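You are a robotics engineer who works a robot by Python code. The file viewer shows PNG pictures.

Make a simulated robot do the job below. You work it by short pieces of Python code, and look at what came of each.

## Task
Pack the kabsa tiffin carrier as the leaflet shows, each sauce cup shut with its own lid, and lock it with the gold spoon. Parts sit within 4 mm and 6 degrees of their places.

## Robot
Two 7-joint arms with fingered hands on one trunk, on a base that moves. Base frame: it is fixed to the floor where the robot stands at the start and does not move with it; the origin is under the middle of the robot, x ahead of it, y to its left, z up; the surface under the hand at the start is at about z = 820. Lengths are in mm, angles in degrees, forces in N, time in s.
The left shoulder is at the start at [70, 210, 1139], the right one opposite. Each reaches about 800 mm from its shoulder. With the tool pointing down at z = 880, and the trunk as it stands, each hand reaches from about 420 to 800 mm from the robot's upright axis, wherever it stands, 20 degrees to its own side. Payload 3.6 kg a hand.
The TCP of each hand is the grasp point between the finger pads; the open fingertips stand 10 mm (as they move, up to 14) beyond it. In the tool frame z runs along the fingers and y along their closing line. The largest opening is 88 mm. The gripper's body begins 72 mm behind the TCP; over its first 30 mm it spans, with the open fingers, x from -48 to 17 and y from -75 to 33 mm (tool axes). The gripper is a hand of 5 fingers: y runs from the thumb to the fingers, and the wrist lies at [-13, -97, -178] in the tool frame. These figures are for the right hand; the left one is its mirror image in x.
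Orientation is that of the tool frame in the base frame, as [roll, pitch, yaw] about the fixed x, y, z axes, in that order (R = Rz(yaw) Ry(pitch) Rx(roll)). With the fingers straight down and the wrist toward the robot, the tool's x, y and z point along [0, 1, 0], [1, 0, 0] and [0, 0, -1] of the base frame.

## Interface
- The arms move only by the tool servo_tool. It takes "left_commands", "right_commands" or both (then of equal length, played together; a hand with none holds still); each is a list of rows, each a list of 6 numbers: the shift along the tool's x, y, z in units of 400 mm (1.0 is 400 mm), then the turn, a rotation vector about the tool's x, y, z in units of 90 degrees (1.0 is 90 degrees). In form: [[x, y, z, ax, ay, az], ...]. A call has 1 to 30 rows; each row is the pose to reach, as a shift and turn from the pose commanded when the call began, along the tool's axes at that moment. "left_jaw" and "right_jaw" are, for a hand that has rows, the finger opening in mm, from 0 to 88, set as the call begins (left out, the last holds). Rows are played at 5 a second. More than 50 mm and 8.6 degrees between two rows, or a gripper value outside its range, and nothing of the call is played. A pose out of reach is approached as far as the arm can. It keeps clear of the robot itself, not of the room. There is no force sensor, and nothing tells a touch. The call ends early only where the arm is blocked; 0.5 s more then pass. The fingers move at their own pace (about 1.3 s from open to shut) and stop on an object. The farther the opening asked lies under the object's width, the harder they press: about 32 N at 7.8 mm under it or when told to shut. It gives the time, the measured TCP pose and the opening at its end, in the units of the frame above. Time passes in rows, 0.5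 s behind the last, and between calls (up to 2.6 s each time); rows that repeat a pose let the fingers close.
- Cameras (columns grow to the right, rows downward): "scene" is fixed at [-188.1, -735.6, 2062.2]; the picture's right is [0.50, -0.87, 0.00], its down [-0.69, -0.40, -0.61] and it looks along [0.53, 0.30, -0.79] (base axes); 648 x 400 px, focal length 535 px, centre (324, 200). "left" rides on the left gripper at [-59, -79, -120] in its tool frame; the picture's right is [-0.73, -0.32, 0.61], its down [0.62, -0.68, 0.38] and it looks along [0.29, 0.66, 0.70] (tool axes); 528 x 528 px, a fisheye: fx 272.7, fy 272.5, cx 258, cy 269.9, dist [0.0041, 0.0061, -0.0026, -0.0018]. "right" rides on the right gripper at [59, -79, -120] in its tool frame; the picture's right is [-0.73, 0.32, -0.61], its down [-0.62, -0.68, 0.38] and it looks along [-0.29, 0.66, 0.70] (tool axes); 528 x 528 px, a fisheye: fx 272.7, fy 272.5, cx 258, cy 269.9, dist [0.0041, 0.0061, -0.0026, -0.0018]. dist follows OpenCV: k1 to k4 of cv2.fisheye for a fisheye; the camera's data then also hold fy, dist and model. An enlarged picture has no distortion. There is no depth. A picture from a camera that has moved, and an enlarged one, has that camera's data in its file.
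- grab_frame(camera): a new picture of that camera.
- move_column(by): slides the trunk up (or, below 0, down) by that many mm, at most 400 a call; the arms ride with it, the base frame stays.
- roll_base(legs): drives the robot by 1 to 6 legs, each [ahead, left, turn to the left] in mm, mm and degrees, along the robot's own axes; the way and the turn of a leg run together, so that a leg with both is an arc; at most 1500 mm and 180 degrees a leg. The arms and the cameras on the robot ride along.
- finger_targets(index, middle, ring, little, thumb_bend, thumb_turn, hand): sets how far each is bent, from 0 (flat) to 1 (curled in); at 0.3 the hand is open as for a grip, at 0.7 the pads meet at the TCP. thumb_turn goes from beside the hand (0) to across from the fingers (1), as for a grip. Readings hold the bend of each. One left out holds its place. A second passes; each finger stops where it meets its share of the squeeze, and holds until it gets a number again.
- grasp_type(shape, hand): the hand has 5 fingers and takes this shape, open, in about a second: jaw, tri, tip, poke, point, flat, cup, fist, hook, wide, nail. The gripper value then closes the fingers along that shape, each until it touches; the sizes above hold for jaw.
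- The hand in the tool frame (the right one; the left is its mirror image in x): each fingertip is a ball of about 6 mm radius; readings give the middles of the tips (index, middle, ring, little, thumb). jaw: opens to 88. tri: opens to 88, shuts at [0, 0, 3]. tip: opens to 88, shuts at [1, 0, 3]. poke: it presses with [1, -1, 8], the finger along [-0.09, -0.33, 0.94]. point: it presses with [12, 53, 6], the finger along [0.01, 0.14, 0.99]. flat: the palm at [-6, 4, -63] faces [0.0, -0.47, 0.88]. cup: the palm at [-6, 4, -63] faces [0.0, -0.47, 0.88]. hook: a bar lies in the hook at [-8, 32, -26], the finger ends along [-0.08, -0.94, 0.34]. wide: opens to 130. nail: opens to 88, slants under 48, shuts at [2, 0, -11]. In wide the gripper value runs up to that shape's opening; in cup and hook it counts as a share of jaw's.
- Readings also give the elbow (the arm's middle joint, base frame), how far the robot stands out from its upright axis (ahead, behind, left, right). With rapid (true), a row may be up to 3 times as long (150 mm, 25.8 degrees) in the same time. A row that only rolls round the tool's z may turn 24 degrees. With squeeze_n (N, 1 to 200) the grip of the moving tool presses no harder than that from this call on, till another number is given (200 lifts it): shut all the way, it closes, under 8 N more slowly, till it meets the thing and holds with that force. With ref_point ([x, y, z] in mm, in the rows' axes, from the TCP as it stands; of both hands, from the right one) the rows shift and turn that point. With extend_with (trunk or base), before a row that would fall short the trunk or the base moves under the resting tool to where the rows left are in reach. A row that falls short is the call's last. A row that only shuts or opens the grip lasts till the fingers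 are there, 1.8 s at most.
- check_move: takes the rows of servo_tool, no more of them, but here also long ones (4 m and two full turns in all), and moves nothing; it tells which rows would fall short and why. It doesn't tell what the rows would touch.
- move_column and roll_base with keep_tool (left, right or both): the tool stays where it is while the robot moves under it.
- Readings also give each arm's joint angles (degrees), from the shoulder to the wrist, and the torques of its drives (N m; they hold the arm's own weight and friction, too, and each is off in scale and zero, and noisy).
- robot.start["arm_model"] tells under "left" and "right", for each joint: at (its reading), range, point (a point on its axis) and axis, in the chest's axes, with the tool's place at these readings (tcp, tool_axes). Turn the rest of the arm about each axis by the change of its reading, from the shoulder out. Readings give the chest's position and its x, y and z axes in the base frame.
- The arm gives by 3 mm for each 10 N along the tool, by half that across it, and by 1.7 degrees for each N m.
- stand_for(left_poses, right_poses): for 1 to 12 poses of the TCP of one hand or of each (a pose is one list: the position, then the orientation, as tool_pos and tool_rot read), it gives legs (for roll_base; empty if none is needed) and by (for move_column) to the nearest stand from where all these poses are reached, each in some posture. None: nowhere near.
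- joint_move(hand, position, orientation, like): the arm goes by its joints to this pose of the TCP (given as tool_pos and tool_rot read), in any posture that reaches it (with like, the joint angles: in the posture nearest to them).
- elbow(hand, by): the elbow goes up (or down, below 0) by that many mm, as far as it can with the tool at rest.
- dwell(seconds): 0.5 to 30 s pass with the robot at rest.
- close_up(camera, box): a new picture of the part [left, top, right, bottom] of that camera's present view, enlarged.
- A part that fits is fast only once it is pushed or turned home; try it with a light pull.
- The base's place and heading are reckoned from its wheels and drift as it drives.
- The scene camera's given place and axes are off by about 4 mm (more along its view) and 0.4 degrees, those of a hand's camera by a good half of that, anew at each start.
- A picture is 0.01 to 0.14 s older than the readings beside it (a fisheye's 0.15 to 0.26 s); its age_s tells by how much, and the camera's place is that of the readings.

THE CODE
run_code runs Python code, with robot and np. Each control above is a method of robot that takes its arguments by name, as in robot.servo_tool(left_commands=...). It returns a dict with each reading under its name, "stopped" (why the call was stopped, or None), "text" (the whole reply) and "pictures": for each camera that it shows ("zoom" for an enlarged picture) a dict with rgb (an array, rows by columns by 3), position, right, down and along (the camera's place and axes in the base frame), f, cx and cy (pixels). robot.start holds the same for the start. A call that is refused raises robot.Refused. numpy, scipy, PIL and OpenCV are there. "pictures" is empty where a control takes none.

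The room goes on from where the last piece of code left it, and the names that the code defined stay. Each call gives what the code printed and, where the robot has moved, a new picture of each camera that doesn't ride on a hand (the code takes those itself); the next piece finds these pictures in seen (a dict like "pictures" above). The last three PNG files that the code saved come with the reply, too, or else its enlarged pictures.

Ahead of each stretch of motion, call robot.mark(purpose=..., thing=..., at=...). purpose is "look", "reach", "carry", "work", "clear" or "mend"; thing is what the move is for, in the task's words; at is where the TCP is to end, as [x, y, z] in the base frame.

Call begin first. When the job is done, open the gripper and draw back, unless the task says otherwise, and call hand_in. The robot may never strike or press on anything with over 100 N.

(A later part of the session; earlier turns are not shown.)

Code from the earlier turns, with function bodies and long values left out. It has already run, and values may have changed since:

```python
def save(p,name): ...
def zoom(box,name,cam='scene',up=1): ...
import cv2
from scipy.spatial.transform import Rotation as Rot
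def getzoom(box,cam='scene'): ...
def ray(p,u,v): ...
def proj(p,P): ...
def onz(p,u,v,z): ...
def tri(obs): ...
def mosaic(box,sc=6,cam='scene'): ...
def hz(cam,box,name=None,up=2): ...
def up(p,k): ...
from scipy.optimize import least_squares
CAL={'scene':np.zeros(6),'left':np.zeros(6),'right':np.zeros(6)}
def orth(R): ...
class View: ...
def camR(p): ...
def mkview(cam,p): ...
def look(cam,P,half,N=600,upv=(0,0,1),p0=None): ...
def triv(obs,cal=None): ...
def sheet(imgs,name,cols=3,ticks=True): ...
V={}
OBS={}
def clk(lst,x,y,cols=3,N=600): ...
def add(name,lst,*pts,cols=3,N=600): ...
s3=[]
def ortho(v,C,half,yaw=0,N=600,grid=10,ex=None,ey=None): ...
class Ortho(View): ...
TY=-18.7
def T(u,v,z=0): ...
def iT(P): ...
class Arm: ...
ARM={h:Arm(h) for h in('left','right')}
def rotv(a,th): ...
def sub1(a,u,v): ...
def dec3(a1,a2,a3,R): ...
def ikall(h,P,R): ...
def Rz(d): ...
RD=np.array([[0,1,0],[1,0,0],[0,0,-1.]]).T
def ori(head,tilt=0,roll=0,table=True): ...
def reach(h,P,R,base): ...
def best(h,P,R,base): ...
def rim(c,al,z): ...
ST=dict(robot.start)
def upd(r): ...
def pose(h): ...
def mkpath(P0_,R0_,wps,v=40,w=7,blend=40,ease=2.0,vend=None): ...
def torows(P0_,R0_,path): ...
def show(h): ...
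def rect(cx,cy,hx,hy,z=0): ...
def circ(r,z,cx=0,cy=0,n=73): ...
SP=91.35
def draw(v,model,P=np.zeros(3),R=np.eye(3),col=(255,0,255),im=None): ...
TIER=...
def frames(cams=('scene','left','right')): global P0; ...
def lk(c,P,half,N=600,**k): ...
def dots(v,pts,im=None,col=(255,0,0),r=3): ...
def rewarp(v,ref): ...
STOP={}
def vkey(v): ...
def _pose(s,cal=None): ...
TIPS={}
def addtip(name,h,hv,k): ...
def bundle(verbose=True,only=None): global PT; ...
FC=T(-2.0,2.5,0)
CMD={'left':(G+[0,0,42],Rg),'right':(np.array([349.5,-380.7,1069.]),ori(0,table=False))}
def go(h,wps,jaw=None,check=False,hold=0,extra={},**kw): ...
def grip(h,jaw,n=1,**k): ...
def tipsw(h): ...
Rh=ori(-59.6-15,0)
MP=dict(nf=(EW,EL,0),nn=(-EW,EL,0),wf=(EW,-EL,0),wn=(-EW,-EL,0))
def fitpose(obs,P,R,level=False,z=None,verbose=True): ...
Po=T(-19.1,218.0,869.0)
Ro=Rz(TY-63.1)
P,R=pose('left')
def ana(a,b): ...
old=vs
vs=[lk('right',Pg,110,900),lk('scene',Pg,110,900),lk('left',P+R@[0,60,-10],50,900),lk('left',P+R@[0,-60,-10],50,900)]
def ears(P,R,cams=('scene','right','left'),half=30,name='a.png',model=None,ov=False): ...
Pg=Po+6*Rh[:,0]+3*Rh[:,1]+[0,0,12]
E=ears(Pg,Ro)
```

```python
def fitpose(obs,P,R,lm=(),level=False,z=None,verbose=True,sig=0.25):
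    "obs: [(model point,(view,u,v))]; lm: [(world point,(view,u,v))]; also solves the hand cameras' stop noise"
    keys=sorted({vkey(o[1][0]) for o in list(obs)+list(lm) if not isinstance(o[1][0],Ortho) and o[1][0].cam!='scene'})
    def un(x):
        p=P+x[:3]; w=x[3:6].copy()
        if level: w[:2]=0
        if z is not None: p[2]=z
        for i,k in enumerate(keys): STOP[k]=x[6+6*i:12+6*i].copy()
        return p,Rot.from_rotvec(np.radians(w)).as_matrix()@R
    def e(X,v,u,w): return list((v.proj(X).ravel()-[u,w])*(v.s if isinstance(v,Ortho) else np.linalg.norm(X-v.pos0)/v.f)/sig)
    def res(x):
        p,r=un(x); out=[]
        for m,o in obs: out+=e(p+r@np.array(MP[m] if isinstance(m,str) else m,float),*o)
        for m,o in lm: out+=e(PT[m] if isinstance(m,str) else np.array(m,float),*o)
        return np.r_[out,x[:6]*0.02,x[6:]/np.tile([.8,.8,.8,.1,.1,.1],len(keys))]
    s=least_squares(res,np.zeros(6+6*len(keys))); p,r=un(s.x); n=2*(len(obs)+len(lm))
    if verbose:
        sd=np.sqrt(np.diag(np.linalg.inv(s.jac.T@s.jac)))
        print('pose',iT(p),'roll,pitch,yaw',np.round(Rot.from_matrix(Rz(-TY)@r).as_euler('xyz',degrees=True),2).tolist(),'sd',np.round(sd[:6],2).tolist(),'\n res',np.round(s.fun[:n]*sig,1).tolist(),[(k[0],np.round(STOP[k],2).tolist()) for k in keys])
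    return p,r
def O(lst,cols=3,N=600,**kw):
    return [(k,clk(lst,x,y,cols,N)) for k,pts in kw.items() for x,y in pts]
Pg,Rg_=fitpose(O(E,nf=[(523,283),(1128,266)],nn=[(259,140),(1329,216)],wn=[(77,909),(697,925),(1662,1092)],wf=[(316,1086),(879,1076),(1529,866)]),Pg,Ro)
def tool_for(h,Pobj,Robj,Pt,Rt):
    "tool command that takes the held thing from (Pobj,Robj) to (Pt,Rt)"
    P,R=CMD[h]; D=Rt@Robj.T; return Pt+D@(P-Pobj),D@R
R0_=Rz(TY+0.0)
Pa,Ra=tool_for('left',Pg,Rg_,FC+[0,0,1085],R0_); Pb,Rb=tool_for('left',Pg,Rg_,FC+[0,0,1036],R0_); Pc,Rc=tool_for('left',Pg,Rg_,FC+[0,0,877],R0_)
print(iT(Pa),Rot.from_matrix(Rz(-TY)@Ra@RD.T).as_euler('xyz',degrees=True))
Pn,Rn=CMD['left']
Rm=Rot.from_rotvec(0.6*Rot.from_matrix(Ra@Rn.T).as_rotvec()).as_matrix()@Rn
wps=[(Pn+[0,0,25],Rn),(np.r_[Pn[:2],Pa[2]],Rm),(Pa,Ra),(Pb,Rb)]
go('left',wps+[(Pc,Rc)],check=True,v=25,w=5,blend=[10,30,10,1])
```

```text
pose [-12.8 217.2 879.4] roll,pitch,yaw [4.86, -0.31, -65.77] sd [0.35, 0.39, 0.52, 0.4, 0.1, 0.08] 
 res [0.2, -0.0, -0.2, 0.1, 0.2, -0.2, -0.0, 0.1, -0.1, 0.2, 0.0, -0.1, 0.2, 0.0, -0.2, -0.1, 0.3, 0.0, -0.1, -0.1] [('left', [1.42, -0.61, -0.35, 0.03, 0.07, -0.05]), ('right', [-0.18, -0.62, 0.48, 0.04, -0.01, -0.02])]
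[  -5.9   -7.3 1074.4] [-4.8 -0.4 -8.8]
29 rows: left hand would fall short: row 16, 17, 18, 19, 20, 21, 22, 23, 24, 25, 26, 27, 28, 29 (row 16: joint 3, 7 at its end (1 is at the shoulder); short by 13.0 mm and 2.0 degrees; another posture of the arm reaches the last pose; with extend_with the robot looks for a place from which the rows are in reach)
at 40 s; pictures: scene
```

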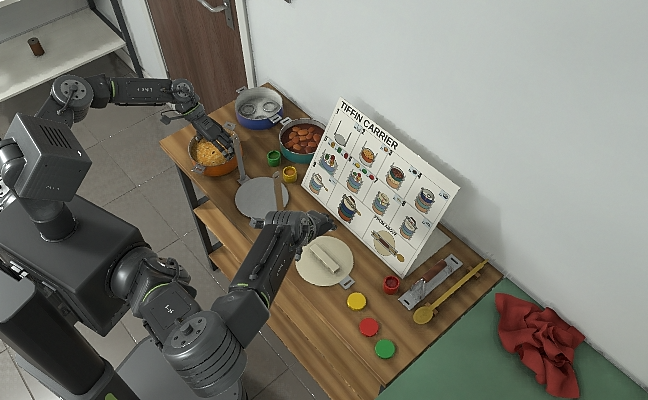

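```python
def curbase():
    x,y,hd=ST['robot x, y, heading']; c=iT(ST['chest position']); return (c[0],c[1],hd-TY,c[2])
print(curbase())
def branch(h,P,R,b,sg):
    Q,m,E=reach(h,P,R,b); k=(Q[:,5]*sg>0)&(E[:,2]>-200)
    if not k.any(): return -1,None
    i=np.argmax(np.where(k,m,-1)); return round(m[i]),np.round(Q[i])
for bb in [curbase()[:3],(-520,-82,0),(-505,-90,-22),(-500,0,-20)]:
  for zc in(1139,1260,1400):
    b=tuple(bb)+(zc,); print(np.round(b),[branch('left',p,r,b,1) for p,r in((Pb,Rb),(Pc,Rc))],[branch('left',p,r,b,-1) for p,r in((Pb,Rb),(Pc,Rc))])
```

```text
(np.float64(-539.2369355820899), np.float64(-82.1215398299194), 18.599999999999998, np.float64(1140.4))
[-539.  -82.   19. 1139.] [(32, array([ 117.,    9., -112.,   91.,  -94.,   48., -117.])), (32, array([  92.,    9., -110.,   89., -124.,   48., -107.]))] [(32, array([ 117.,    9., -112.,   91.,   86.,  -48.,   63.])), (32, array([  92.,    9., -110.,   89.,   56.,  -48.,   73.]))]
[-539.  -82.   19. 1260.] [(32, array([  99.,    9., -112.,   91., -117.,   47., -107.])), (27, array([  79.,    4., -117.,   77., -137.,   39., -101.]))] [(32, array([  99.,    9., -112.,   91.,   63.,  -47.,   73.])), (32, array([ 65.,   9., -96.,  77.,  37., -48.,  62.]))]
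[-539.  -82.   19. 1400.] [(28, array([  79.,    6., -114.,   79., -136.,   42., -104.])), (18, array([  52.,   -5., -103.,   41., -146.,   26., -122.]))] [(32, array([  69.,    9., -100.,   79.,   40.,  -49.,   65.])), (18, array([ 50.,  -5., -99.,  41.,  33., -27.,  55.]))]
[-520  -82    0 1139] [(27, array([ 125.,   35., -120.,  115., -104.,   54., -101.])), (27, array([  97.,   36., -117.,  113., -135.,   54.,  -89.]))] [(27, array([ 125.,   35., -120.,  115.,   76.,  -54.,   79.])), (27, array([  97.,   36., -117.,  113.,   45.,  -54.,   91.]))]
[-520  -82    0 1260] [(27, array([ 105.,   35., -120.,  115., -128.,   54.,  -90.])), (12, array([  81.,   31., -120.,  101., -152.,   48.,  -82.]))] [(27, array([ 105.,   35., -120.,  115.,   52.,  -54.,   90.])), (31, array([  78.,   32., -116.,  101.,   28.,  -50.,   95.]))]
[-520  -82    0 1400] [(14, array([  84.,   32., -120.,  103., -150.,   49.,  -83.])), (-1, None)] [(30, array([  80.,   33., -116.,  103.,   30.,  -51.,   94.])), (42, array([  52.,   25., -102.,   74.,   13.,  -39.,   88.]))]
[-505  -90  -22 1139] [(7, array([ 143.,   73., -133.,  137., -110.,   71., -100.])), (9, array([ 108.,   71., -133.,  135., -145.,   61.,  -83.]))] [(7, array([ 143.,   73., -133.,  137.,   70.,  -71.,   80.])), (9, array([ 108.,   71., -133.,  135.,   35.,  -61.,   97.]))]
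[-505  -90  -22 1260] [(7, array([ 115.,   74., -131.,  137., -137.,   64.,  -89.])), (-1, None)] [(7, array([ 115.,   74., -131.,  137.,   43.,  -64.,   91.])), (23, array([  58.,   67., -100.,  121.,   15.,  -58.,   98.]))]
[-505  -90  -22 1400] [(2, array([  25.,   66.,  -58.,  124., -162.,   63.,  -99.])), (-1, None)] [(20, array([ 52.,  69., -89., 124.,  18., -60.,  93.])), (35, array([ 22.,  52., -70.,  95.,  -1., -46.,  92.]))]
[-500    0  -20 1139] [(14, array([ 134.,   47., -127.,  130., -109.,   66.,  -83.])), (16, array([ 107.,   45., -131.,  128., -141.,   64.,  -66.]))] [(14, array([ 134.,   47., -127.,  130.,   71.,  -66.,   97.])), (16, array([ 107.,   45., -131.,  128.,   39.,  -64.,  114.]))]
[-500    0  -20 1260] [(14, array([ 113.,   47., -129.,  130., -134.,   65.,  -70.])), (6, array([  94.,   34., -141.,  115., -158.,   58.,  -49.]))] [(14, array([ 113.,   47., -129.,  130.,   46.,  -65.,  110.])), (18, array([  85.,   41., -129.,  115.,   21.,  -62.,  120.]))]
[-500    0  -20 1400] [(8, array([  94.,   37., -137.,  117., -156.,   60.,  -54.])), (-1, None)] [(18, array([  88.,   42., -129.,  117.,   24.,  -63.,  119.])), (28, array([  57.,   35., -116.,   89.,    6.,  -53.,  119.]))]
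at 40 s; pictures: none, as the robot has not moved
```

```python
import time
def chk(h,wps,**kw):
    P,R=CMD[h]; path=mkpath(P,R,wps,**kw); rows=torows(P,R,path)
    if len(rows)>30: rows=[rows[int(round(i))] for i in np.linspace(0,len(rows)-1,30)]
    return robot.check_move(**{h+'_commands':rows})['text'].split('\n'+h+' fingertips')[0]
def objw(u,v,z,yaw): return tool_for('left',Pg,Rg_,T(u,v,z),Rz(TY+yaw))
t0=time.time()
for (u,v,z) in[(-13,225,885),(-40,225,885),(-70,225,885),(-40,260,885),(-40,225,930)]:
    for yaw in(0,15,30):
        w=[objw(u,v,z,yaw),objw(u,v,1085,0),(Pa,Ra),(Pc,Rc)]
        print((u,v,z,yaw),chk('left',w,v=35,w=6,blend=[10,30,5])[:150])
print(time.time()-t0)
```

```text
(-13, 225, 885, 0) left hand would fall short: row 11, 12, 13, 14, 15, 16, 17, 18, 19, 20, 21, 22, 23, 24, 25, 26, 27, 28, 29, 30 (row 11: joint 3, 7 at its end (1 is at
(-13, 225, 885, 15) left hand would fall short: row 10, 11, 12, 13, 14, 15, 16, 17, 18, 19, 20, 21, 22, 23, 24, 25, 26, 27, 28, 29, 30 (row 10: joint 3, 7 at its end (1 i
(-13, 225, 885, 30) left hand would fall short: row 9, 10, 11, 12, 13, 14, 15, 16, 17, 18, 19, 20, 21, 22, 23, 24, 25, 26, 27, 28, 29, 30 (row 9: joint 3, 7 at its end (1
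(-40, 225, 885, 0) left hand would fall short: row 10, 11, 12, 13, 14, 15, 16, 17, 18, 19, 20, 21, 22, 23, 24, 25, 26, 27, 28, 29, 30 (row 10: joint 3, 7 at its end (1 i
(-40, 225, 885, 15) left hand would fall short: row 10, 11, 12, 13, 14, 15, 16, 17, 18, 19, 20, 21, 22, 23, 24, 25, 26, 27, 28, 29, 30 (row 10: joint 3, 7 at its end (1 i
(-40, 225, 885, 30) left hand would fall short: row 9, 10, 11, 12, 13, 14, 15, 16, 17, 18, 19, 20, 21, 22, 23, 24, 25, 26, 27, 28, 29, 30 (row 9: joint 3, 7 at its end (1
(-70, 225, 885, 0) left hand would fall short: row 9, 10, 11, 12, 13, 14, 15, 16, 17, 18, 19, 20, 21, 22, 23, 24, 25, 26, 27, 28, 29, 30 (row 9: joint 3, 7 at its end (1
(-70, 225, 885, 15) left hand would fall short: row 9, 10, 11, 12, 13, 14, 15, 16, 17, 18, 19, 20, 21, 22, 23, 24, 25, 26, 27, 28, 29, 30 (row 9: joint 3, 7 at its end (1
(-70, 225, 885, 30) left hand would fall short: row 8, 9, 10, 11, 12, 13, 14, 15, 16, 17, 18, 19, 20, 21, 22, 23, 24, 25, 26, 27, 28, 29, 30 (row 8: joint 3, 7 at its end
(-40, 260, 885, 0) left hand would fall short: row 11, 12, 13, 14, 15, 16, 17, 18, 19, 20, 21, 22, 23, 24, 25, 26, 27, 28, 29, 30 (row 11: joint 3, 7 at its end (1 is at
(-40, 260, 885, 15) left hand would fall short: row 10, 11, 12, 13, 14, 15, 16, 17, 18, 19, 20, 21, 22, 23, 24, 25, 26, 27, 28, 29, 30 (row 10: joint 3, 7 at its end (1 i
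(-40, 260, 885, 30) left hand would fall short: row 10, 11, 12, 13, 14, 15, 16, 17, 18, 19, 20, 21, 22, 23, 24, 25, 26, 27, 28, 29, 30 (row 10: joint 6, 7 at its end (1 i
(-40, 225, 930, 0) left hand would fall short: row 11, 12, 13, 14, 15, 16, 17, 18, 19, 20, 21, 22, 23, 24, 25, 26, 27, 28, 29, 30 (row 11: joint 3, 7 at its end (1 is at
(-40, 225, 930, 15) left hand would fall short: row 10, 11, 12, 13, 14, 15, 16, 17, 18, 19, 20, 21, 22, 23, 24, 25, 26, 27, 28, 29, 30 (row 10: joint 3, 7 at its end (1 i
(-40, 225, 930, 30) left hand would fall short: row 9, 10, 11, 12, 13, 14, 15, 16, 17, 18, 19, 20, 21, 22, 23, 24, 25, 26, 27, 28, 29, 30 (row 9: joint 3, 7 at its end (1
6.7180094718933105
at 40 s; pictures: scene
```

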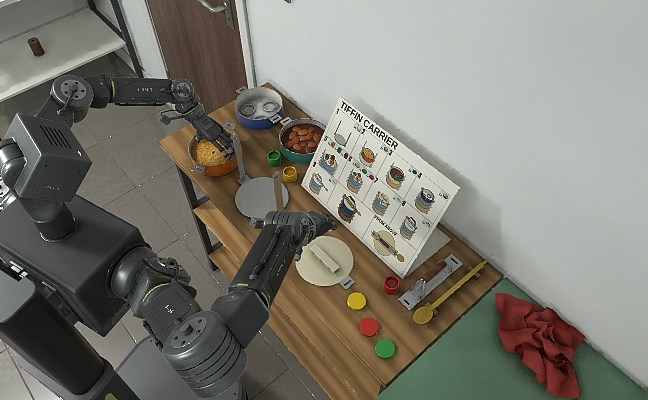

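```python
def simarm(h,q0,path,base,W=np.ones(7),lam=0.02,sub=3,kn=0.0,qn=None,start=None):
    A=ARM[h]; u0,v0,hd,zc=base; C=T(u0,v0,zc); Rc=Rz(TY+hd); q=np.array(q0,float); out=[]; lo,hi=A.rng.T; mid=(lo+hi)/2
    p0,r0,_,_=A.fk(q); off=(p0-Rc.T@(start[0]-C)) if start is not None else 0
    for P,R in path:
        Pc_=Rc.T@(P-C)+off; Rr=Rc.T@R
        for it in range(sub+3):
            p,r,pts,ax=A.fk(q); e=np.r_[(Pc_-p)/300,Rot.from_matrix(Rr@r.T).as_rotvec()]
            if it<sub: e=e/(sub-it)
            J=np.vstack([np.cross(ax,p-pts).T/300,ax.T]); w=W.copy()
            for k in range(3):
                Jw=J*w; Ji=Jw.T@np.linalg.inv(Jw@Jw.T+lam**2*np.eye(6)); dq=np.degrees(w*(Ji@e))
                if kn and it<sub:
                    g=-(q-(mid if qn is None else qn))*kn/sub; dq+=w*((np.eye(7)-Ji@Jw)@(g*(w>0)))
                bad=((q+dq<lo)|(q+dq>hi))&(w>0)
                if not bad.any(): break
                w[bad]=0
            q=np.clip(q+dq,lo,hi)
        p,r,pts,_=A.fk(q); out.append((q.copy(),np.linalg.norm(Pc_-p),Rc@pts[3]+C))
    return out
B0=(-541,-82,18.7,1139)
moves=[([107.7,25.9,-93.0,96.6,71.3,-80.9,72.7],(np.array([567.9,40.1,1069.6]),ori(18.7)),[(T(-44,271,974),ori(-4)),(T(-45.8,271.6,905.7),ori(-4))],{},[93.0,49.2,-104.0,99.4,67.8,-46.5,37.9]),
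([93.0,49.2,-104.0,99.4,67.8,-46.5,37.9],(T(-45.8,271.6,905.7),ori(-4)),[(T(-48,272.6,897.3),ori(-3.9,25))],{},[75.4,60.1,-94.4,111.5,19.4,-32.2,68.3]),
([74.7,59.6,-94.8,110.6,17.6,-31.6,69.5],(T(-47,273,889.3),ori(-3.9,25)),[(T(-47,273,892),ori(-3.9,45))],dict(w=4),[44.2,59.7,-69.3,110.2,-31.4,-26.4,98.2]),
([44.2,59.7,-69.3,110.2,-31.4,-26.4,98.2],(T(-47,273,892),ori(-3.9,45)),[(T(-42,273,927),ori(-15,33)),(T(-21,230,912),ori(-74.6))],dict(blend=20),[105.1,24.7,-133.4,62.3,-17.1,57.9,91.7]),
([105.2,24.7,-133.5,62.3,-17.1,57.8,91.7],(T(-21,230,912),ori(-74.6)),[(T(-23,229.4,857.6),ori(-74.6))],dict(v=12),[95.5,26.0,-125.5,59.6,-25.7,56.0,92.2])]
for q0,st,w,kw,q1 in moves:
    o=simarm('left',q0,mkpath(*st,w,**kw),B0,start=st); print(np.round(o[-1][0]),np.round(q1),round(min(abs(x[0][5]) for x in o)))
```

```text
[ 90.  50. -99. 100.  67. -49.  37.] [  93.   49. -104.   99.   68.  -46.   38.] 49
[ 75.  60. -94. 111.  19. -32.  68.] [ 75.  60. -94. 112.  19. -32.  68.] 32
[ 46.  60. -71. 111. -32. -27.  99.] [ 44.  60. -69. 110. -31. -26.  98.] 27
[ 110.   19. -147.   61.   -1.   57.   84.] [ 105.   25. -133.   62.  -17.   58.   92.] 1
[  98.   24. -133.   59.  -17.   55.   88.] [  96.   26. -126.   60.  -26.   56.   92.] 55
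at 40 s; pictures: none, as the robot has not moved
```

```python
qc=np.array(ST['left_joint angles']); st=CMD['left']
def raise_sim(h,q,st,b,zc):
    n=max(int(abs(zc-b[3])/15),1); path=[(st[0]-[0,0,(zc-b[3])*(i+1)/n],st[1]) for i in range(n)]
    o=simarm(h,q,path,b,start=st); return o[-1][0],o[-1][1]
rng=ARM['left'].rng
for zc in(1200,1260,1320,1380):
    q1,e1=raise_sim('left',qc,st,B0,zc); b=B0[:3]+(zc,); print(zc,np.round(q1),round(e1,1))
    for (u,v,z) in[(-13,225,885),(-50,225,885),(-50,225,950)]:
        row=[]
        for yaw in(-30,0,15,30):
            w=[objw(u,v,z,yaw),objw(u,v,1085,0),(Pa,Ra),(Pc,Rc)]
            o=simarm('left',q1,mkpath(*st,w,v=35,w=6,blend=[10,30,5]),b,start=st); Q=np.array([x[0] for x in o])
            row.append('e%3d j6min%3d j6end%4d dq%3d'%(max(x[1] for x in o),np.abs(Q[:,5]).min(),Q[-1,5],np.abs(np.diff(Q,axis=0)).max()))
        print('   ',(u,v,z),' | '.join(row))
```

```text
1200 [  89.   23. -125.   56.  -26.   53.   90.] 0.0
    (-13, 225, 885) e 27 j6min  0 j6end   0 dq 17 | e 23 j6min  0 j6end  -1 dq 20 | e 33 j6min  1 j6end -22 dq107 | e 37 j6min  1 j6end -24 dq 68
    (-50, 225, 885) e 25 j6min  2 j6end -22 dq 86 | e 25 j6min  1 j6end -22 dq 87 | e 84 j6min  0 j6end   0 dq 20 | e 50 j6min  0 j6end -23 dq 64
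    (-50, 225, 950) e 25 j6min  0 j6end   0 dq 18 | e 28 j6min  0 j6end -22 dq149 | e 44 j6min  0 j6end -22 dq 90 | e 50 j6min  2 j6end -23 dq 72
1260 [  80.   19. -123.   44.  -25.   54.   83.] 0.0
    (-13, 225, 885) e 25 j6min  3 j6end -23 dq 75 | e 25 j6min  0 j6end -23 dq 98 | e 25 j6min  0 j6end -25 dq 65 | e 43 j6min  0 j6end  -1 dq 26
    (-50, 225, 885) e 29 j6min  0 j6end  -1 dq 34 | e  1 j6min  0 j6end -27 dq 56 | e  0 j6min  1 j6end -27 dq 24 | e  1 j6min  0 j6end -27 dq 31
    (-50, 225, 950) e 28 j6min  0 j6end -23 dq 99 | e 27 j6min  2 j6end -23 dq 75 | e 39 j6min  0 j6end -23 dq 78 | e 51 j6min  0 j6end -27 dq 63
1320 [  66.    7. -120.   15.  -22.   64.   73.] 0.0
    (-13, 225, 885) e 31 j6min  0 j6end   0 dq 37 | e  0 j6min  0 j6end -26 dq 15 | e  0 j6min  1 j6end -26 dq 19 | e  0 j6min  2 j6end -26 dq 23
    (-50, 225, 885) e 27 j6min  1 j6end -26 dq 75 | e  0 j6min  0 j6end -26 dq 13 | e  0 j6min  0 j6end -26 dq 15 | e  0 j6min  0 j6end -26 dq 18
    (-50, 225, 950) e 27 j6min  0 j6end -21 dq 79 | e  0 j6min  0 j6end -26 dq 30 | e  0 j6min  1 j6end -26 dq 22 | e  0 j6min  1 j6end -26 dq 18
1380 [ 57.   8. -82.  17. -61.  59.  75.] 21.6
    (-13, 225, 885) e237 j6min 46 j6end  46 dq 25 | e  9 j6min  2 j6end -25 dq 33 | e197 j6min 26 j6end  30 dq 80 | e161 j6min 20 j6end  24 dq 69
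    (-50, 225, 885) e 33 j6min 20 j6end  41 dq 63 | e273 j6min 37 j6end  46 dq 62 | e332 j6min 26 j6end  41 dq 51 | e306 j6min 25 j6end  42 dq 70
    (-50, 225, 950) e238 j6min 47 j6end  47 dq 82 | e  4 j6min  4 j6end -24 dq 37 | e 35 j6min 20 j6end  41 dq 31 | e277 j6min 28 j6end  46 dq100
at 40 s; pictures: none, as the robot has not moved
```

```python
robot.mark(purpose='carry',thing='rice tier',at=[float(x) for x in Pc])
r=upd(robot.move_column(by=160,keep_tool='left')); show('left'); show('right'); print(ST['left_fingertips'],ST['chest position'],iT(CMD['left'][0]))
CMD['right']=(CMD['right'][0]+[0,0,160],CMD['right'][1])
qc=np.array(ST['left_joint angles']); b=B0[:3]+(1299,)
for (u,v,z) in[(-20,225,890),(-45,225,890),(-45,225,920)]:
    for yaw in(-10,0,10,20):
        w=[objw(u,v,z,yaw),objw(u,v,1085,0),(Pa,Ra),(Pc,Rc)]
        o=simarm('left',qc,mkpath(*CMD['left'],w,v=35,w=6,blend=[10,30,5]),b,start=CMD['left']); Q=np.array([x[0] for x in o])
        print((u,v,z,yaw),'e%3d j6end%4d dq%3d'%(max(x[1] for x in o),Q[-1,5],np.abs(np.diff(Q,axis=0)).max()),chk('left',w,v=35,w=6,blend=[10,30,5])[:170])
```

```text
left T [-21.1 216.5 866.1] rot [-179.8, 0.0, -3.4] gap 127.5 q [72.7, 13.6, -121.8, 31.8, -22.9, 56.8, 77.9] t 43.0 stopped None
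right T [ -87.7 -330.  1228. ] rot [-180.0, -0.1, 90.0] gap 87.5 q [36.0, 134.3, -34.0, 136.2, 107.7, -37.7, 23.6] t 43.0 stopped None
[[-5.2, 69.7, -12.1], [10.2, 71.7, -11.2], [22.8, 71.6, -13.4], [38.5, 65.1, -30.8], [8.3, -63.2, -9.3]] [3.1, -1.2, 1298.8] [-22.5 217.1 868. ]
(-20, 225, 890, -10) e 24 j6end -23 dq 77 left hand would fall short: row 15, 16, 17, 18, 19, 20, 21, 22, 23, 24, 25, 26, 27, 28, 29, 30 (row 15: joint 6, 7 at its end (1 is at the shoulder); short by 32.0 mm and
(-20, 225, 890, 0) e  0 j6end -26 dq 21 every row is in reach
(-20, 225, 890, 10) e  0 j6end -26 dq 16 every row is in reach
(-20, 225, 890, 20) e  0 j6end -26 dq 20 every row is in reach
(-45, 225, 890, -10) e  0 j6end -27 dq 31 every row is in reach
(-45, 225, 890, 0) e  0 j6end -27 dq 13 every row is in reach
(-45, 225, 890, 10) e  0 j6end -27 dq 15 every row is in reach
(-45, 225, 890, 20) e  0 j6end -27 dq 18 every row is in reach
(-45, 225, 920, -10) e 27 j6end -22 dq 69 left hand would fall short: row 13, 14, 15, 16, 17, 18, 19, 20, 21, 22, 23, 24, 25, 26, 27, 28, 29 (row 13: joint 6, 7 at its end (1 is at the shoulder); short by 8.0 mm 
(-45, 225, 920, 0) e  0 j6end -27 dq 39 every row is in reach
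(-45, 225, 920, 10) e  0 j6end -27 dq 25 every row is in reach
(-45, 225, 920, 20) e  0 j6end -27 dq 23 every row is in reach
at 43 s; pictures: scene
```

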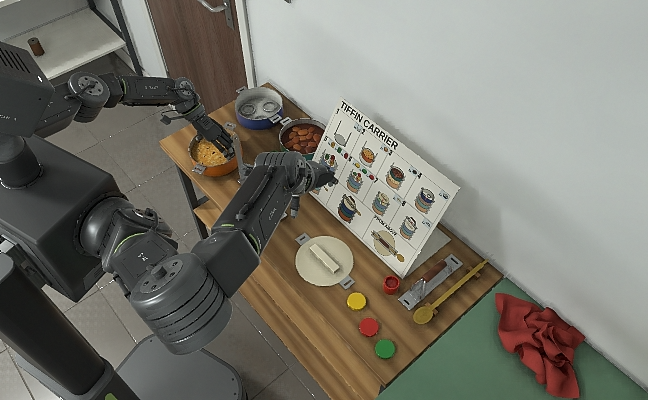

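```python
def go2(wl,wr,kl={},kr={},jl=None,jr=None,check=False,extra={}):
    pl=mkpath(*CMD['left'],wl,**kl); pr=mkpath(*CMD['right'],wr,**kr); n=max(len(pl),len(pr))
    pl+=[pl[-1]]*(n-len(pl)); pr+=[pr[-1]]*(n-len(pr))
    if check:
        idx=[int(round(i)) for i in np.linspace(0,n-1,min(n,30))]
        t=robot.check_move(left_commands=torows(*CMD['left'],[pl[i] for i in idx]),right_commands=torows(*CMD['right'],[pr[i] for i in idx]))['text']; print(n,t[:300].split('\nleft fingertips')[0]); return 'every row is in reach' in t
    for k in range(0,n,30):
        a=dict(left_commands=torows(*CMD['left'],pl[k:k+30]),right_commands=torows(*CMD['right'],pr[k:k+30])); a.update(extra)
        if k==0 and jl is not None: a['left_jaw']=jl
        if k==0 and jr is not None: a['right_jaw']=jr
        r=upd(robot.servo_tool(**a)); CMD['left']=pl[k:k+30][-1]; CMD['right']=pr[k:k+30][-1]
        if r['stopped'] or max(np.linalg.norm(pose(h)[0]-CMD[h][0]) for h in CMD)>6: print('!!',r['text'][:700]); break
    for h in CMD: show(h); print('  meas-cmd',Rz(-TY)@(pose(h)[0]-CMD[h][0]))
    return r
W1=objw(-35,228,892,6); W2=objw(-25,222,1085,0)
wl=[(CMD['left'][0]+[0,0,8],CMD['left'][1]),W1]; wr=[(T(-70,-355,1060),ori(40))]
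if go2(wl,wr,dict(v=12,w=4.5,blend=4),dict(v=20),check=True):
    go2(wl,wr,dict(v=12,w=4.5,blend=4),dict(v=20)); ft=np.array(ST['left_fingertips']); print(ft)
    ok=abs(ft[4,1]+63.3)<3 and abs(ft[4,0]-9)<4 and np.linalg.norm(pose('left')[0]-CMD['left'][0])<5
    if ok and 'every row' in chk('left',[W2,(Pa,Ra),(Pc,Rc)],v=22,w=4,blend=[30,8]):
        go('left',[W2,(Pa,Ra),(Pb+[0,0,6],Rb)],v=22,w=4,blend=[30,10],ease=2.5); print(ST['left_fingertips'])
frames()
```

```text
19 every row is in reach
left T [-37.1 218.7 881.4] rot [179.7, 4.7, 68.3] gap 128.1 q [92.5, 22.2, -145.7, 83.2, 18.5, -15.2, 112.8] t 48.2 stopped None
  meas-cmd [0.8 0.8 0. ]
right T [ -72.2 -355.4 1059.7] rot [-179.9, 0.1, 111.2] gap 87.5 q [32.1, 114.8, -60.8, 126.8, 98.7, -20.2, -9.0] t 48.2 stopped None
  meas-cmd [-2.2 -0.4 -0.3]
[[ -5.2  69.7 -12.1]
 [ 10.2  71.7 -11.2]
 [ 22.8  72.7 -15. ]
 [ 38.5  65.1 -30.8]
 [ 10.1 -63.   -8.2]]
left T [  -6.3   -6.3 1032. ] rot [179.6, 5.0, 62.3] gap 128.1 q [98.3, 7.7, -116.8, 90.7, 59.5, -42.9, 77.3] t 53.5 stopped None
  meas-cmd [-0.4  1.   0.6] [-0.14, 0.07, -0.14]
[[-5.2, 69.7, -12.1], [10.2, 71.7, -11.2], [23.4, 71.7, -14.1], [38.5, 65.1, -30.8], [7.9, -63.2, -7.8]]
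at 54 s; pictures: scene
```

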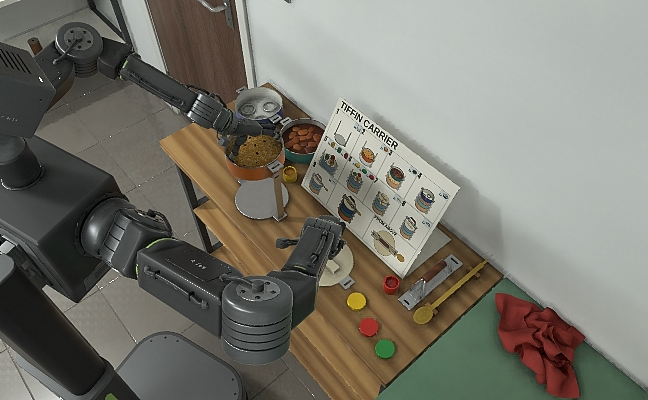

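```python
frames()
Pg=FC+[0,0,1042]; Rg_=Rz(TY)
def ears(P,R,cams=('scene','right','left'),half=30,name='a.png',model=None,ov=False,dz=-10,pts=()):
    L=[lk(c,P+R@[0,s*92,dz],half) for s in(1,-1) for c in cams]
    sheet([(dots(v,list(pts),draw(v,model or TIER,P,R) if ov else None) if len(pts) else draw(v,model or TIER,P,R) if ov else v.img) if isinstance(v,View) else v for v in L],name,len(cams)); return L
E=ears(Pg,Rg_,pts=[PT[k] for k in('nt_near','nt_far','wt_near','wt_far')])
```

```text
at 54 s; pictures: a.png
```

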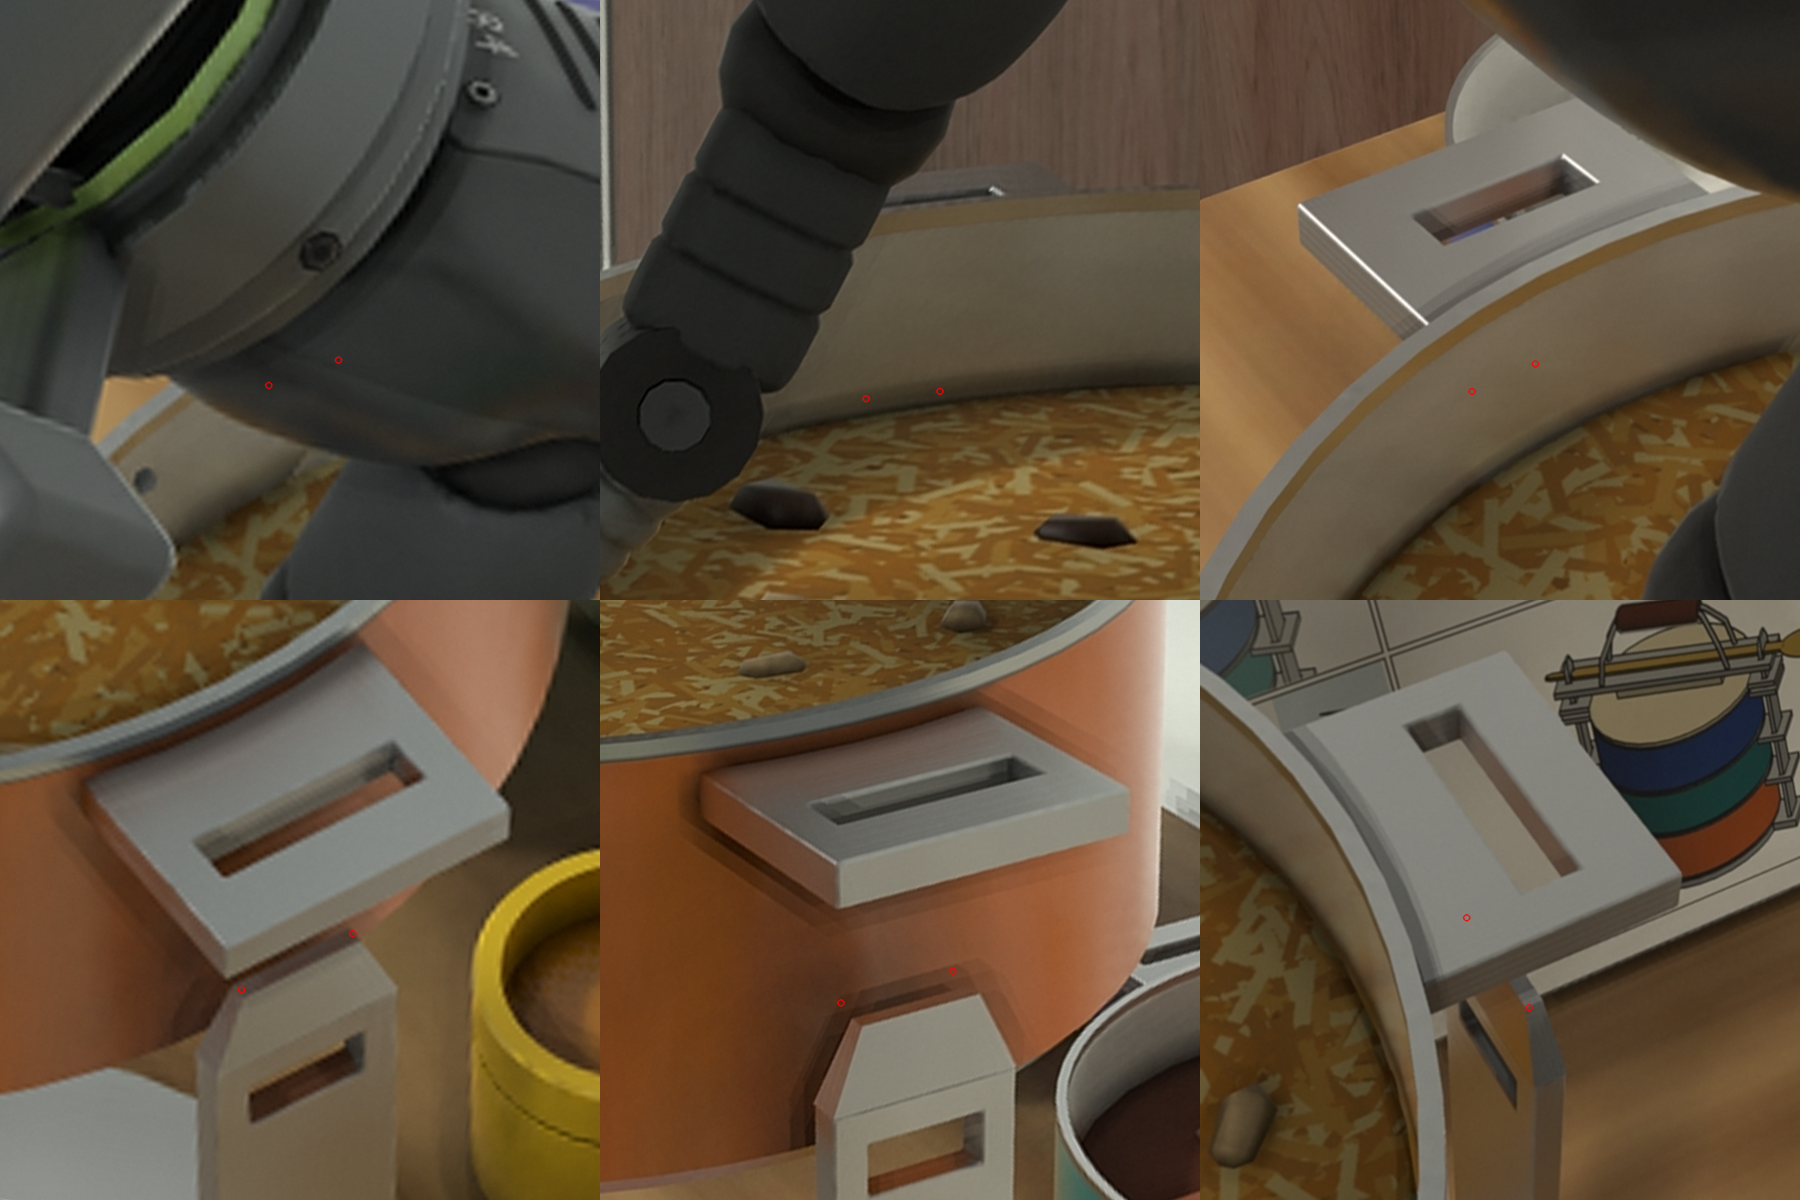

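```python
s5=[lk('right',PT['leaf_tl'],35),lk('right',PT['leaf_bl'],35),lk('right',T(-2,-92,830),35),
    lk('right',T(-2,94,830),35),lk('right',T(-2,-190,826),35),lk('scene',T(-2,-92,830),35),
    lk('left',PT['leaf_tl'],35),lk('left',T(-2,-190,826),35),lk('left',T(-2,-92,830),35)]
sheet([dots(v,list(PT.values())) if isinstance(v,View) else v for v in s5],'a.png')
```

```text
at 54 s; pictures: a.png
```

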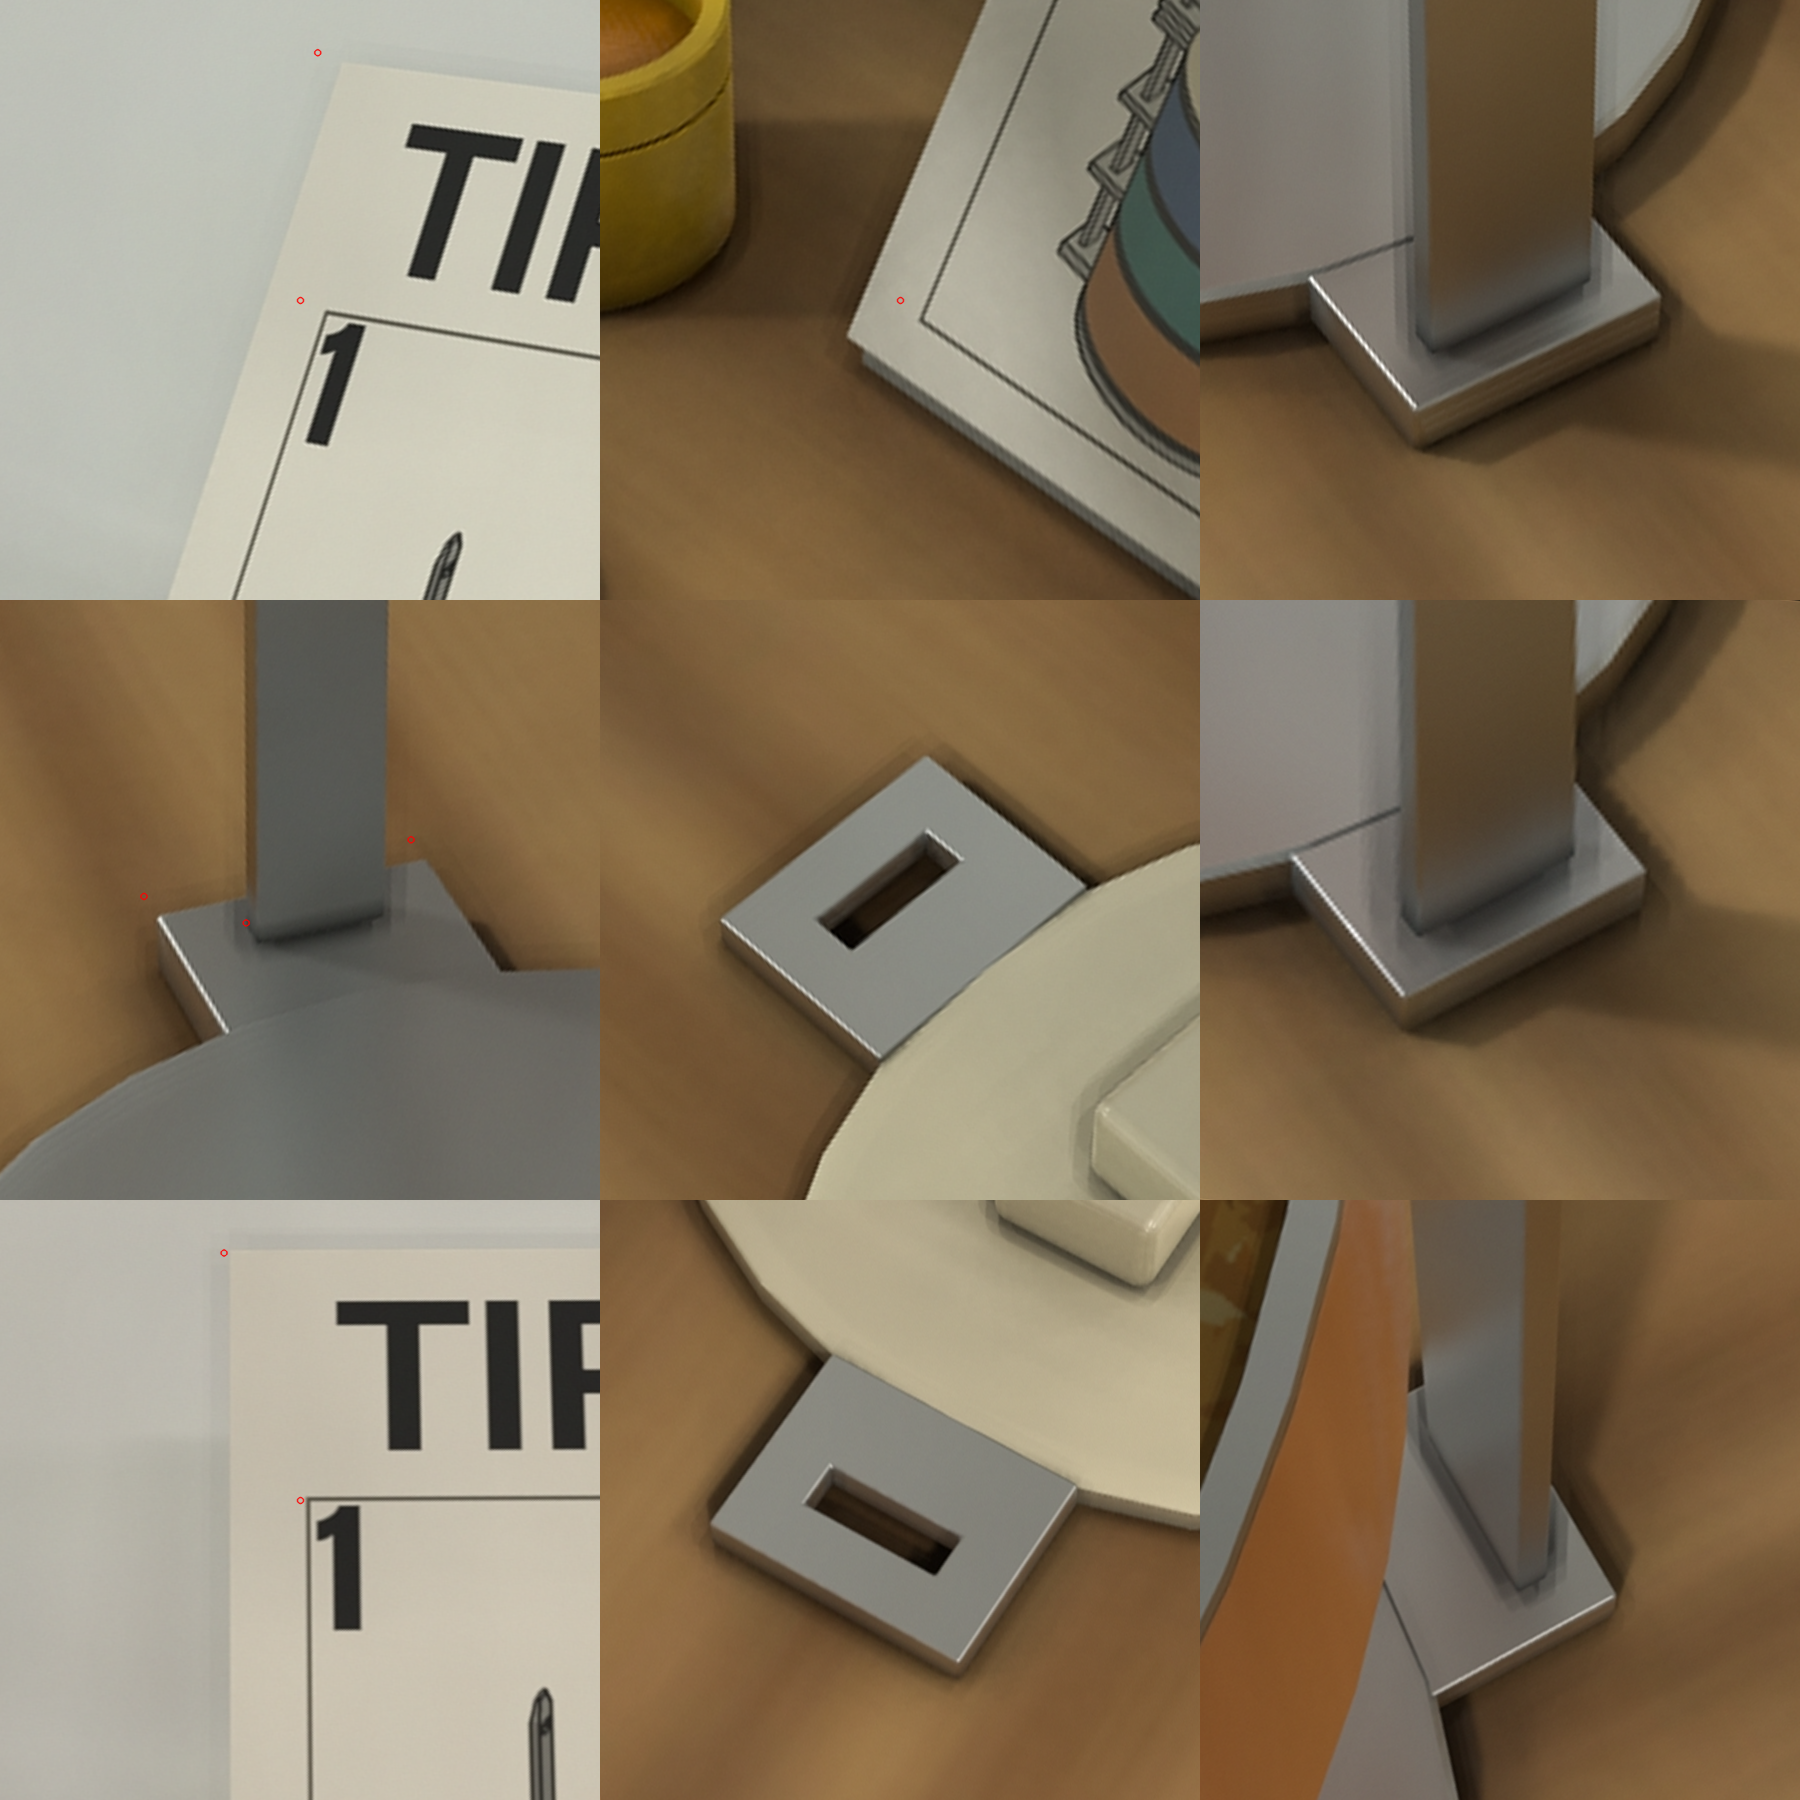

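```python
add('leaf_tl',s5,(326,312),(308,1499)); add('leaf_top',s5,(342,63),(230,1250)); add('leaf_bl',s5,(921,320))
add('wf_near',s5,(1417,407),(1405,997),(1615,1597)); add('wf_far',s5,(1661,297),(1645,871))
add('nf_near',s5,(159,918)); add('nf_far',s5,(425,859)); add('npost_foot',s5,(257,942))
add('cn_near',s5,(721,920),(959,1662)); add('cn_far',s5,(927,755),(711,1523))
add('cn_near',s3,(1396,929)); add('cn_far',s3,(1484,807))
add('wt_near',E,(241,993),(853,1022),(1534,1012)); add('wt_far',E,(352,937),(975,993))
SAMEZ=[['nt_near','nt_far','wt_near','wt_far'],['bear_near','bear_far'],['tear_near','tear_far'],['oear_near','oear_far'],['cear_near','cear_far','cn_near','cn_far'],['nf_near','nf_far','npost_foot','wf_near','wf_far']]
import inspect
STOPSIG=np.array([.8,.8,.8,.1,.1,.1])
def bundle(verbose=True,only=None):
    global PT
    names=[n for n in OBS if len({vkey(v) for v,_,_ in OBS[n]})>1]
    keys=sorted({vkey(v) for n in names for v,_,_ in OBS[n] if v.cam!='scene'})
    X0=np.array([triv(OBS[n])[0] for n in names]); cams=['scene','left','right']; k0=18+6*len(keys)
    def un(x):
        cal={c:x[6*i:6*i+6] for i,c in enumerate(cams)}; cal['STOP']={k:x[18+6*i:24+6*i] for i,k in enumerate(keys)}
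        return cal,x[k0:].reshape(-1,3)
    def res(x):
        cal,X=un(x); r=[]; cache={}
        for n,P in zip(names,X):
            for v,u,w in OBS[n]:
                if id(v) not in cache: cache[id(v)]=v.pose(cal)
                o,Rr=cache[id(v)]; d=(P-o)@Rr
                r+=[(d[0]-(u-v.cx)/v.f*d[2])/0.2,(d[1]-(w-v.cy)/v.f*d[2])/0.2]
            if n in TIPS:
                hv,Q=TIPS[n]; c=cal['STOP'][vkey(hv)]
                Q2=hv.pos0+hv.R0@(c[:3]+Rot.from_rotvec(np.radians(c[3:])).as_matrix()@hv.R0.T@(Q-hv.pos0)); r+=list((P-Q2)/1.2)
        r+=list(cal['scene']/[4,4,7,.4,.4,.4])
        for c in('left','right'): r+=list(cal[c]/[2,2,3,.22,.22,.22])
        for k in keys: r+=list(cal['STOP'][k]/STOPSIG)
        for g in SAMEZ:
            z=np.array([X[names.index(n),2] for n in g if n in names])
            if len(z)>1: r+=list((z-z.mean())/0.15)
        return np.array(r)
    x0=np.r_[np.concatenate([CAL[c] for c in cams]+[STOP.get(k,np.zeros(6)) for k in keys]),X0.ravel()]
    s=least_squares(res,x0,method='lm')
    cal,X=un(s.x); CAL.update({c:cal[c].copy() for c in cams}); STOP.update(cal['STOP']); PT=dict(zip(names,X))
    sd=np.sqrt(np.diag(np.linalg.inv(s.jac.T@s.jac))); print('cost',s.cost,len(s.fun)-len(s.x))
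    if verbose:
        for i,c in enumerate(cams): print(c,np.round(CAL[c],2).tolist(),np.round(sd[6*i:6*i+6],2).tolist())
        for k in keys: print(k[0],np.round(STOP[k],2).tolist())
        for i,n in enumerate(names):
            if only is None or n in only: print(n,np.round(iT(PT[n]),2).tolist(),triv(OBS[n])[1],(PT[n]-TIPS[n][1]) if n in TIPS else '')
bundle()
ob=O(E,nn=[(1299,205)],wn=[(227,950),(837,862),(1680,876)],wf=[(509,806),(1128,791),(1506,650)])
ob+=[((-8.75,SP+3,0),clk(E,1412,215)),((8.75,SP+3,0),clk(E,1563,155)),((8.75,SP-3,0),clk(E,1599,182)),((-8.75,SP-3,0),clk(E,1443,244))]
for n,pp in dict(a=[(194,839),(807,804),(1523,893)],b=[(395,742),(1013,756),(1404,725)],c=[(424,776),(1048,772),(1458,704)],d=[(222,877),(836,824),(1583,869)]).items():
    X,e=triv([clk(E,*p) for p in pp]); print(n,np.round(iT(X),2).tolist(),e)
Pg,Rg_=fitpose(ob,Pg,Rg_,lm=[(n,o) for n in OBS for o in OBS[n] if any(o[0] is v for v in s5+E)])
for s_ in(1,-1): print(iT(Pg+Rg_@[0,s_*SP,0]))
```

```text
cost 63.90199342644724 155
scene [-0.66, -0.96, -3.8, -0.26, -0.38, -0.15] [2.23, 1.95, 3.6, 0.08, 0.09, 0.11]
left [-2.04, 1.51, -2.86, -0.1, -0.06, 0.02] [0.67, 0.68, 0.98, 0.11, 0.11, 0.12]
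right [0.29, -2.86, 2.16, -0.08, -0.09, -0.01] [1.04, 1.08, 1.25, 0.11, 0.1, 0.1]
left [-0.51, -0.41, 0.24, -0.08, 0.0, -0.0]
left [0.57, 0.28, 0.28, 0.05, 0.07, 0.11]
left [0.23, -0.09, -0.45, 0.03, -0.05, -0.11]
right [-0.2, -1.65, -0.08, 0.06, -0.04, -0.04]
right [0.55, 0.23, -0.06, -0.06, 0.02, 0.04]
right [-0.31, 0.96, 0.3, -0.02, -0.0, -0.0]
nt_near [-5.59, 93.49, 1022.01] [0.21, 0.05, 0.01, 0.21] 
nt_far [2.35, 93.58, 1021.88] [0.23, 0.03, 0.26, 0.12] 
wt_near [-8.53, -89.7, 1021.98] [0.13, 0.44, 0.1, 0.23, 0.38, 0.17] 
wt_far [5.11, -89.59, 1021.91] [0.41, 0.21, 0.21, 0.3, 0.43] 
nf_near [-18.57, 100.56, 829.37] [0.08, 0.07, 0.06, 0.12] 
nf_far [14.83, 100.44, 829.51] [0.09, 0.12, 0.02] 
npost_foot [-9.31, 91.36, 829.59] [0.23, 0.21, 0.18, 0.21] 
oear_near [6.85, 166.07, 868.46] [0.14, 0.29, 0.22, 0.35, 0.1] 
bear_near [191.15, 188.21, 866.77] [0.04, 0.12, 0.23, 0.15, 0.13, 0.19] 
bear_far [224.68, 188.39, 866.97] [0.49, 0.22, 0.21, 0.46, 0.05, 0.04] 
tear_near [211.19, 183.78, 862.86] [0.18, 0.3, 0.14, 0.21, 0.08, 0.03] 
tear_far [245.01, 183.94, 862.93] [0.67, 0.17, 0.15, 0.29, 0.09, 0.14] 
leaf_bl [117.66, -46.87, 833.87] [0.1, 0.04, 0.08, 0.1] 
oear_far [40.53, 163.76, 868.57] [0.0, 0.0] 
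cear_near [-18.72, -380.52, 826.98] [0.01, 0.1, 0.1] 
cear_far [14.83, -380.49, 826.96] [0.17, 0.12, 0.06] 
leaf_tl [248.82, -46.41, 1060.11] [0.04, 0.09, 0.13, 0.07, 0.06, 0.08] 
leaf_top [264.09, -37.45, 1086.43] [0.23, 0.15, 0.15, 0.07, 0.05, 0.07] 
li [-26.77, 264.43, 901.69] [0.06, 0.21, 0.19] [-0.  -1.  -1.4]
lm [-25.51, 278.62, 901.93] [0.08, 0.08] [ 0.4 -1.1 -0.9]
lt [-64.19, 272.34, 901.89] [0.21, 0.21] [-1.1 -0.3 -0.6]
wf_near [-18.28, -98.05, 829.47] [0.18, 0.18, 0.05] 
wf_far [14.93, -98.38, 829.48] [0.05, 0.05] 
cn_near [-18.54, -175.46, 826.97] [0.08, 0.05, 0.03] 
cn_far [15.08, -175.36, 826.99] [0.12, 0.07, 0.19] 
a [-11.9, -86.77, 1045.41] [0.61, 0.34, 0.72]
b [12.13, -86.58, 1045.25] [0.77, 0.27, 0.9]
c [12.09, -92.42, 1045.6] [0.8, 0.05, 0.8]
d [-12.25, -92.76, 1045.67] [0.64, 0.27, 0.81]
pose [  -1.1    2.  1045. ] roll,pitch,yaw [-0.16, -0.2, 0.54] sd [0.22, 0.14, 0.24, 0.15, 0.37, 0.08] 
 res [-0.3, -0.2, -0.1, -0.6, -0.0, 0.4, 0.4, 0.3, 0.2, -0.4, 0.3, -0.1, 0.1, 0.4, 0.1, -0.0, -0.1, 0.0, -0.1, 0.2, 0.4, 0.1, -0.1, -0.2, 0.3, -0.1, -0.3, -0.6, 0.1, -0.2, -0.5, -0.3, -0.1, -0.1, 0.0, 0.1, 0.2, 0.2, 0.0, -0.1, -0.1, -0.0, -0.1, -0.1, -0.0, 0.0, -0.0, 0.1, -0.1, 0.1, -0.0, -0.2, -0.1, -0.1, -0.1, -0.1, 0.0, 0.1, -0.0, -0.1, 0.0, -0.0, -0.1, -0.0, -0.0, 0.1] [('left', [0.38, 0.06, 0.19, -0.02, -0.11, -0.04]), ('right', [-0.23, -1.36, 0.1, 0.1, -0.04, -0.03])]
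[  -2.    93.4 1044.7]
[  -0.3  -89.3 1045.3]
at 54 s; pictures: none, as the robot has not moved
```

```python
def post(v,hw,ht=2.25,z0=829.5,z1=1012,z2=1022,tw=None):
    L=[rect(0,v,hw,ht,z0),rect(0,v,hw,ht,z1),rect(0,v,hw-4,0.75,z2)]
    for a in(1,-1):
        for b in(1,-1): L.append(np.array([[a*hw,v+b*ht,z0],[a*hw,v+b*ht,z1],[a*(hw-4),v+b*0.75,z2]]))
    return L
SP=91.5
POSTS=post(SP,8)+post(-SP,11)
FC=T(-1.7,1.95,0); FR=Rz(TY)
L=[E[3],E[4],E[5],s5[5],s5[2],s5[8],V['nt','scene'],V['nt','right'],V['nt','left']]
sheet([draw(v,POSTS,FC,FR) for v in L],'a.png')
```

```text
at 54 s; pictures: a.png
```

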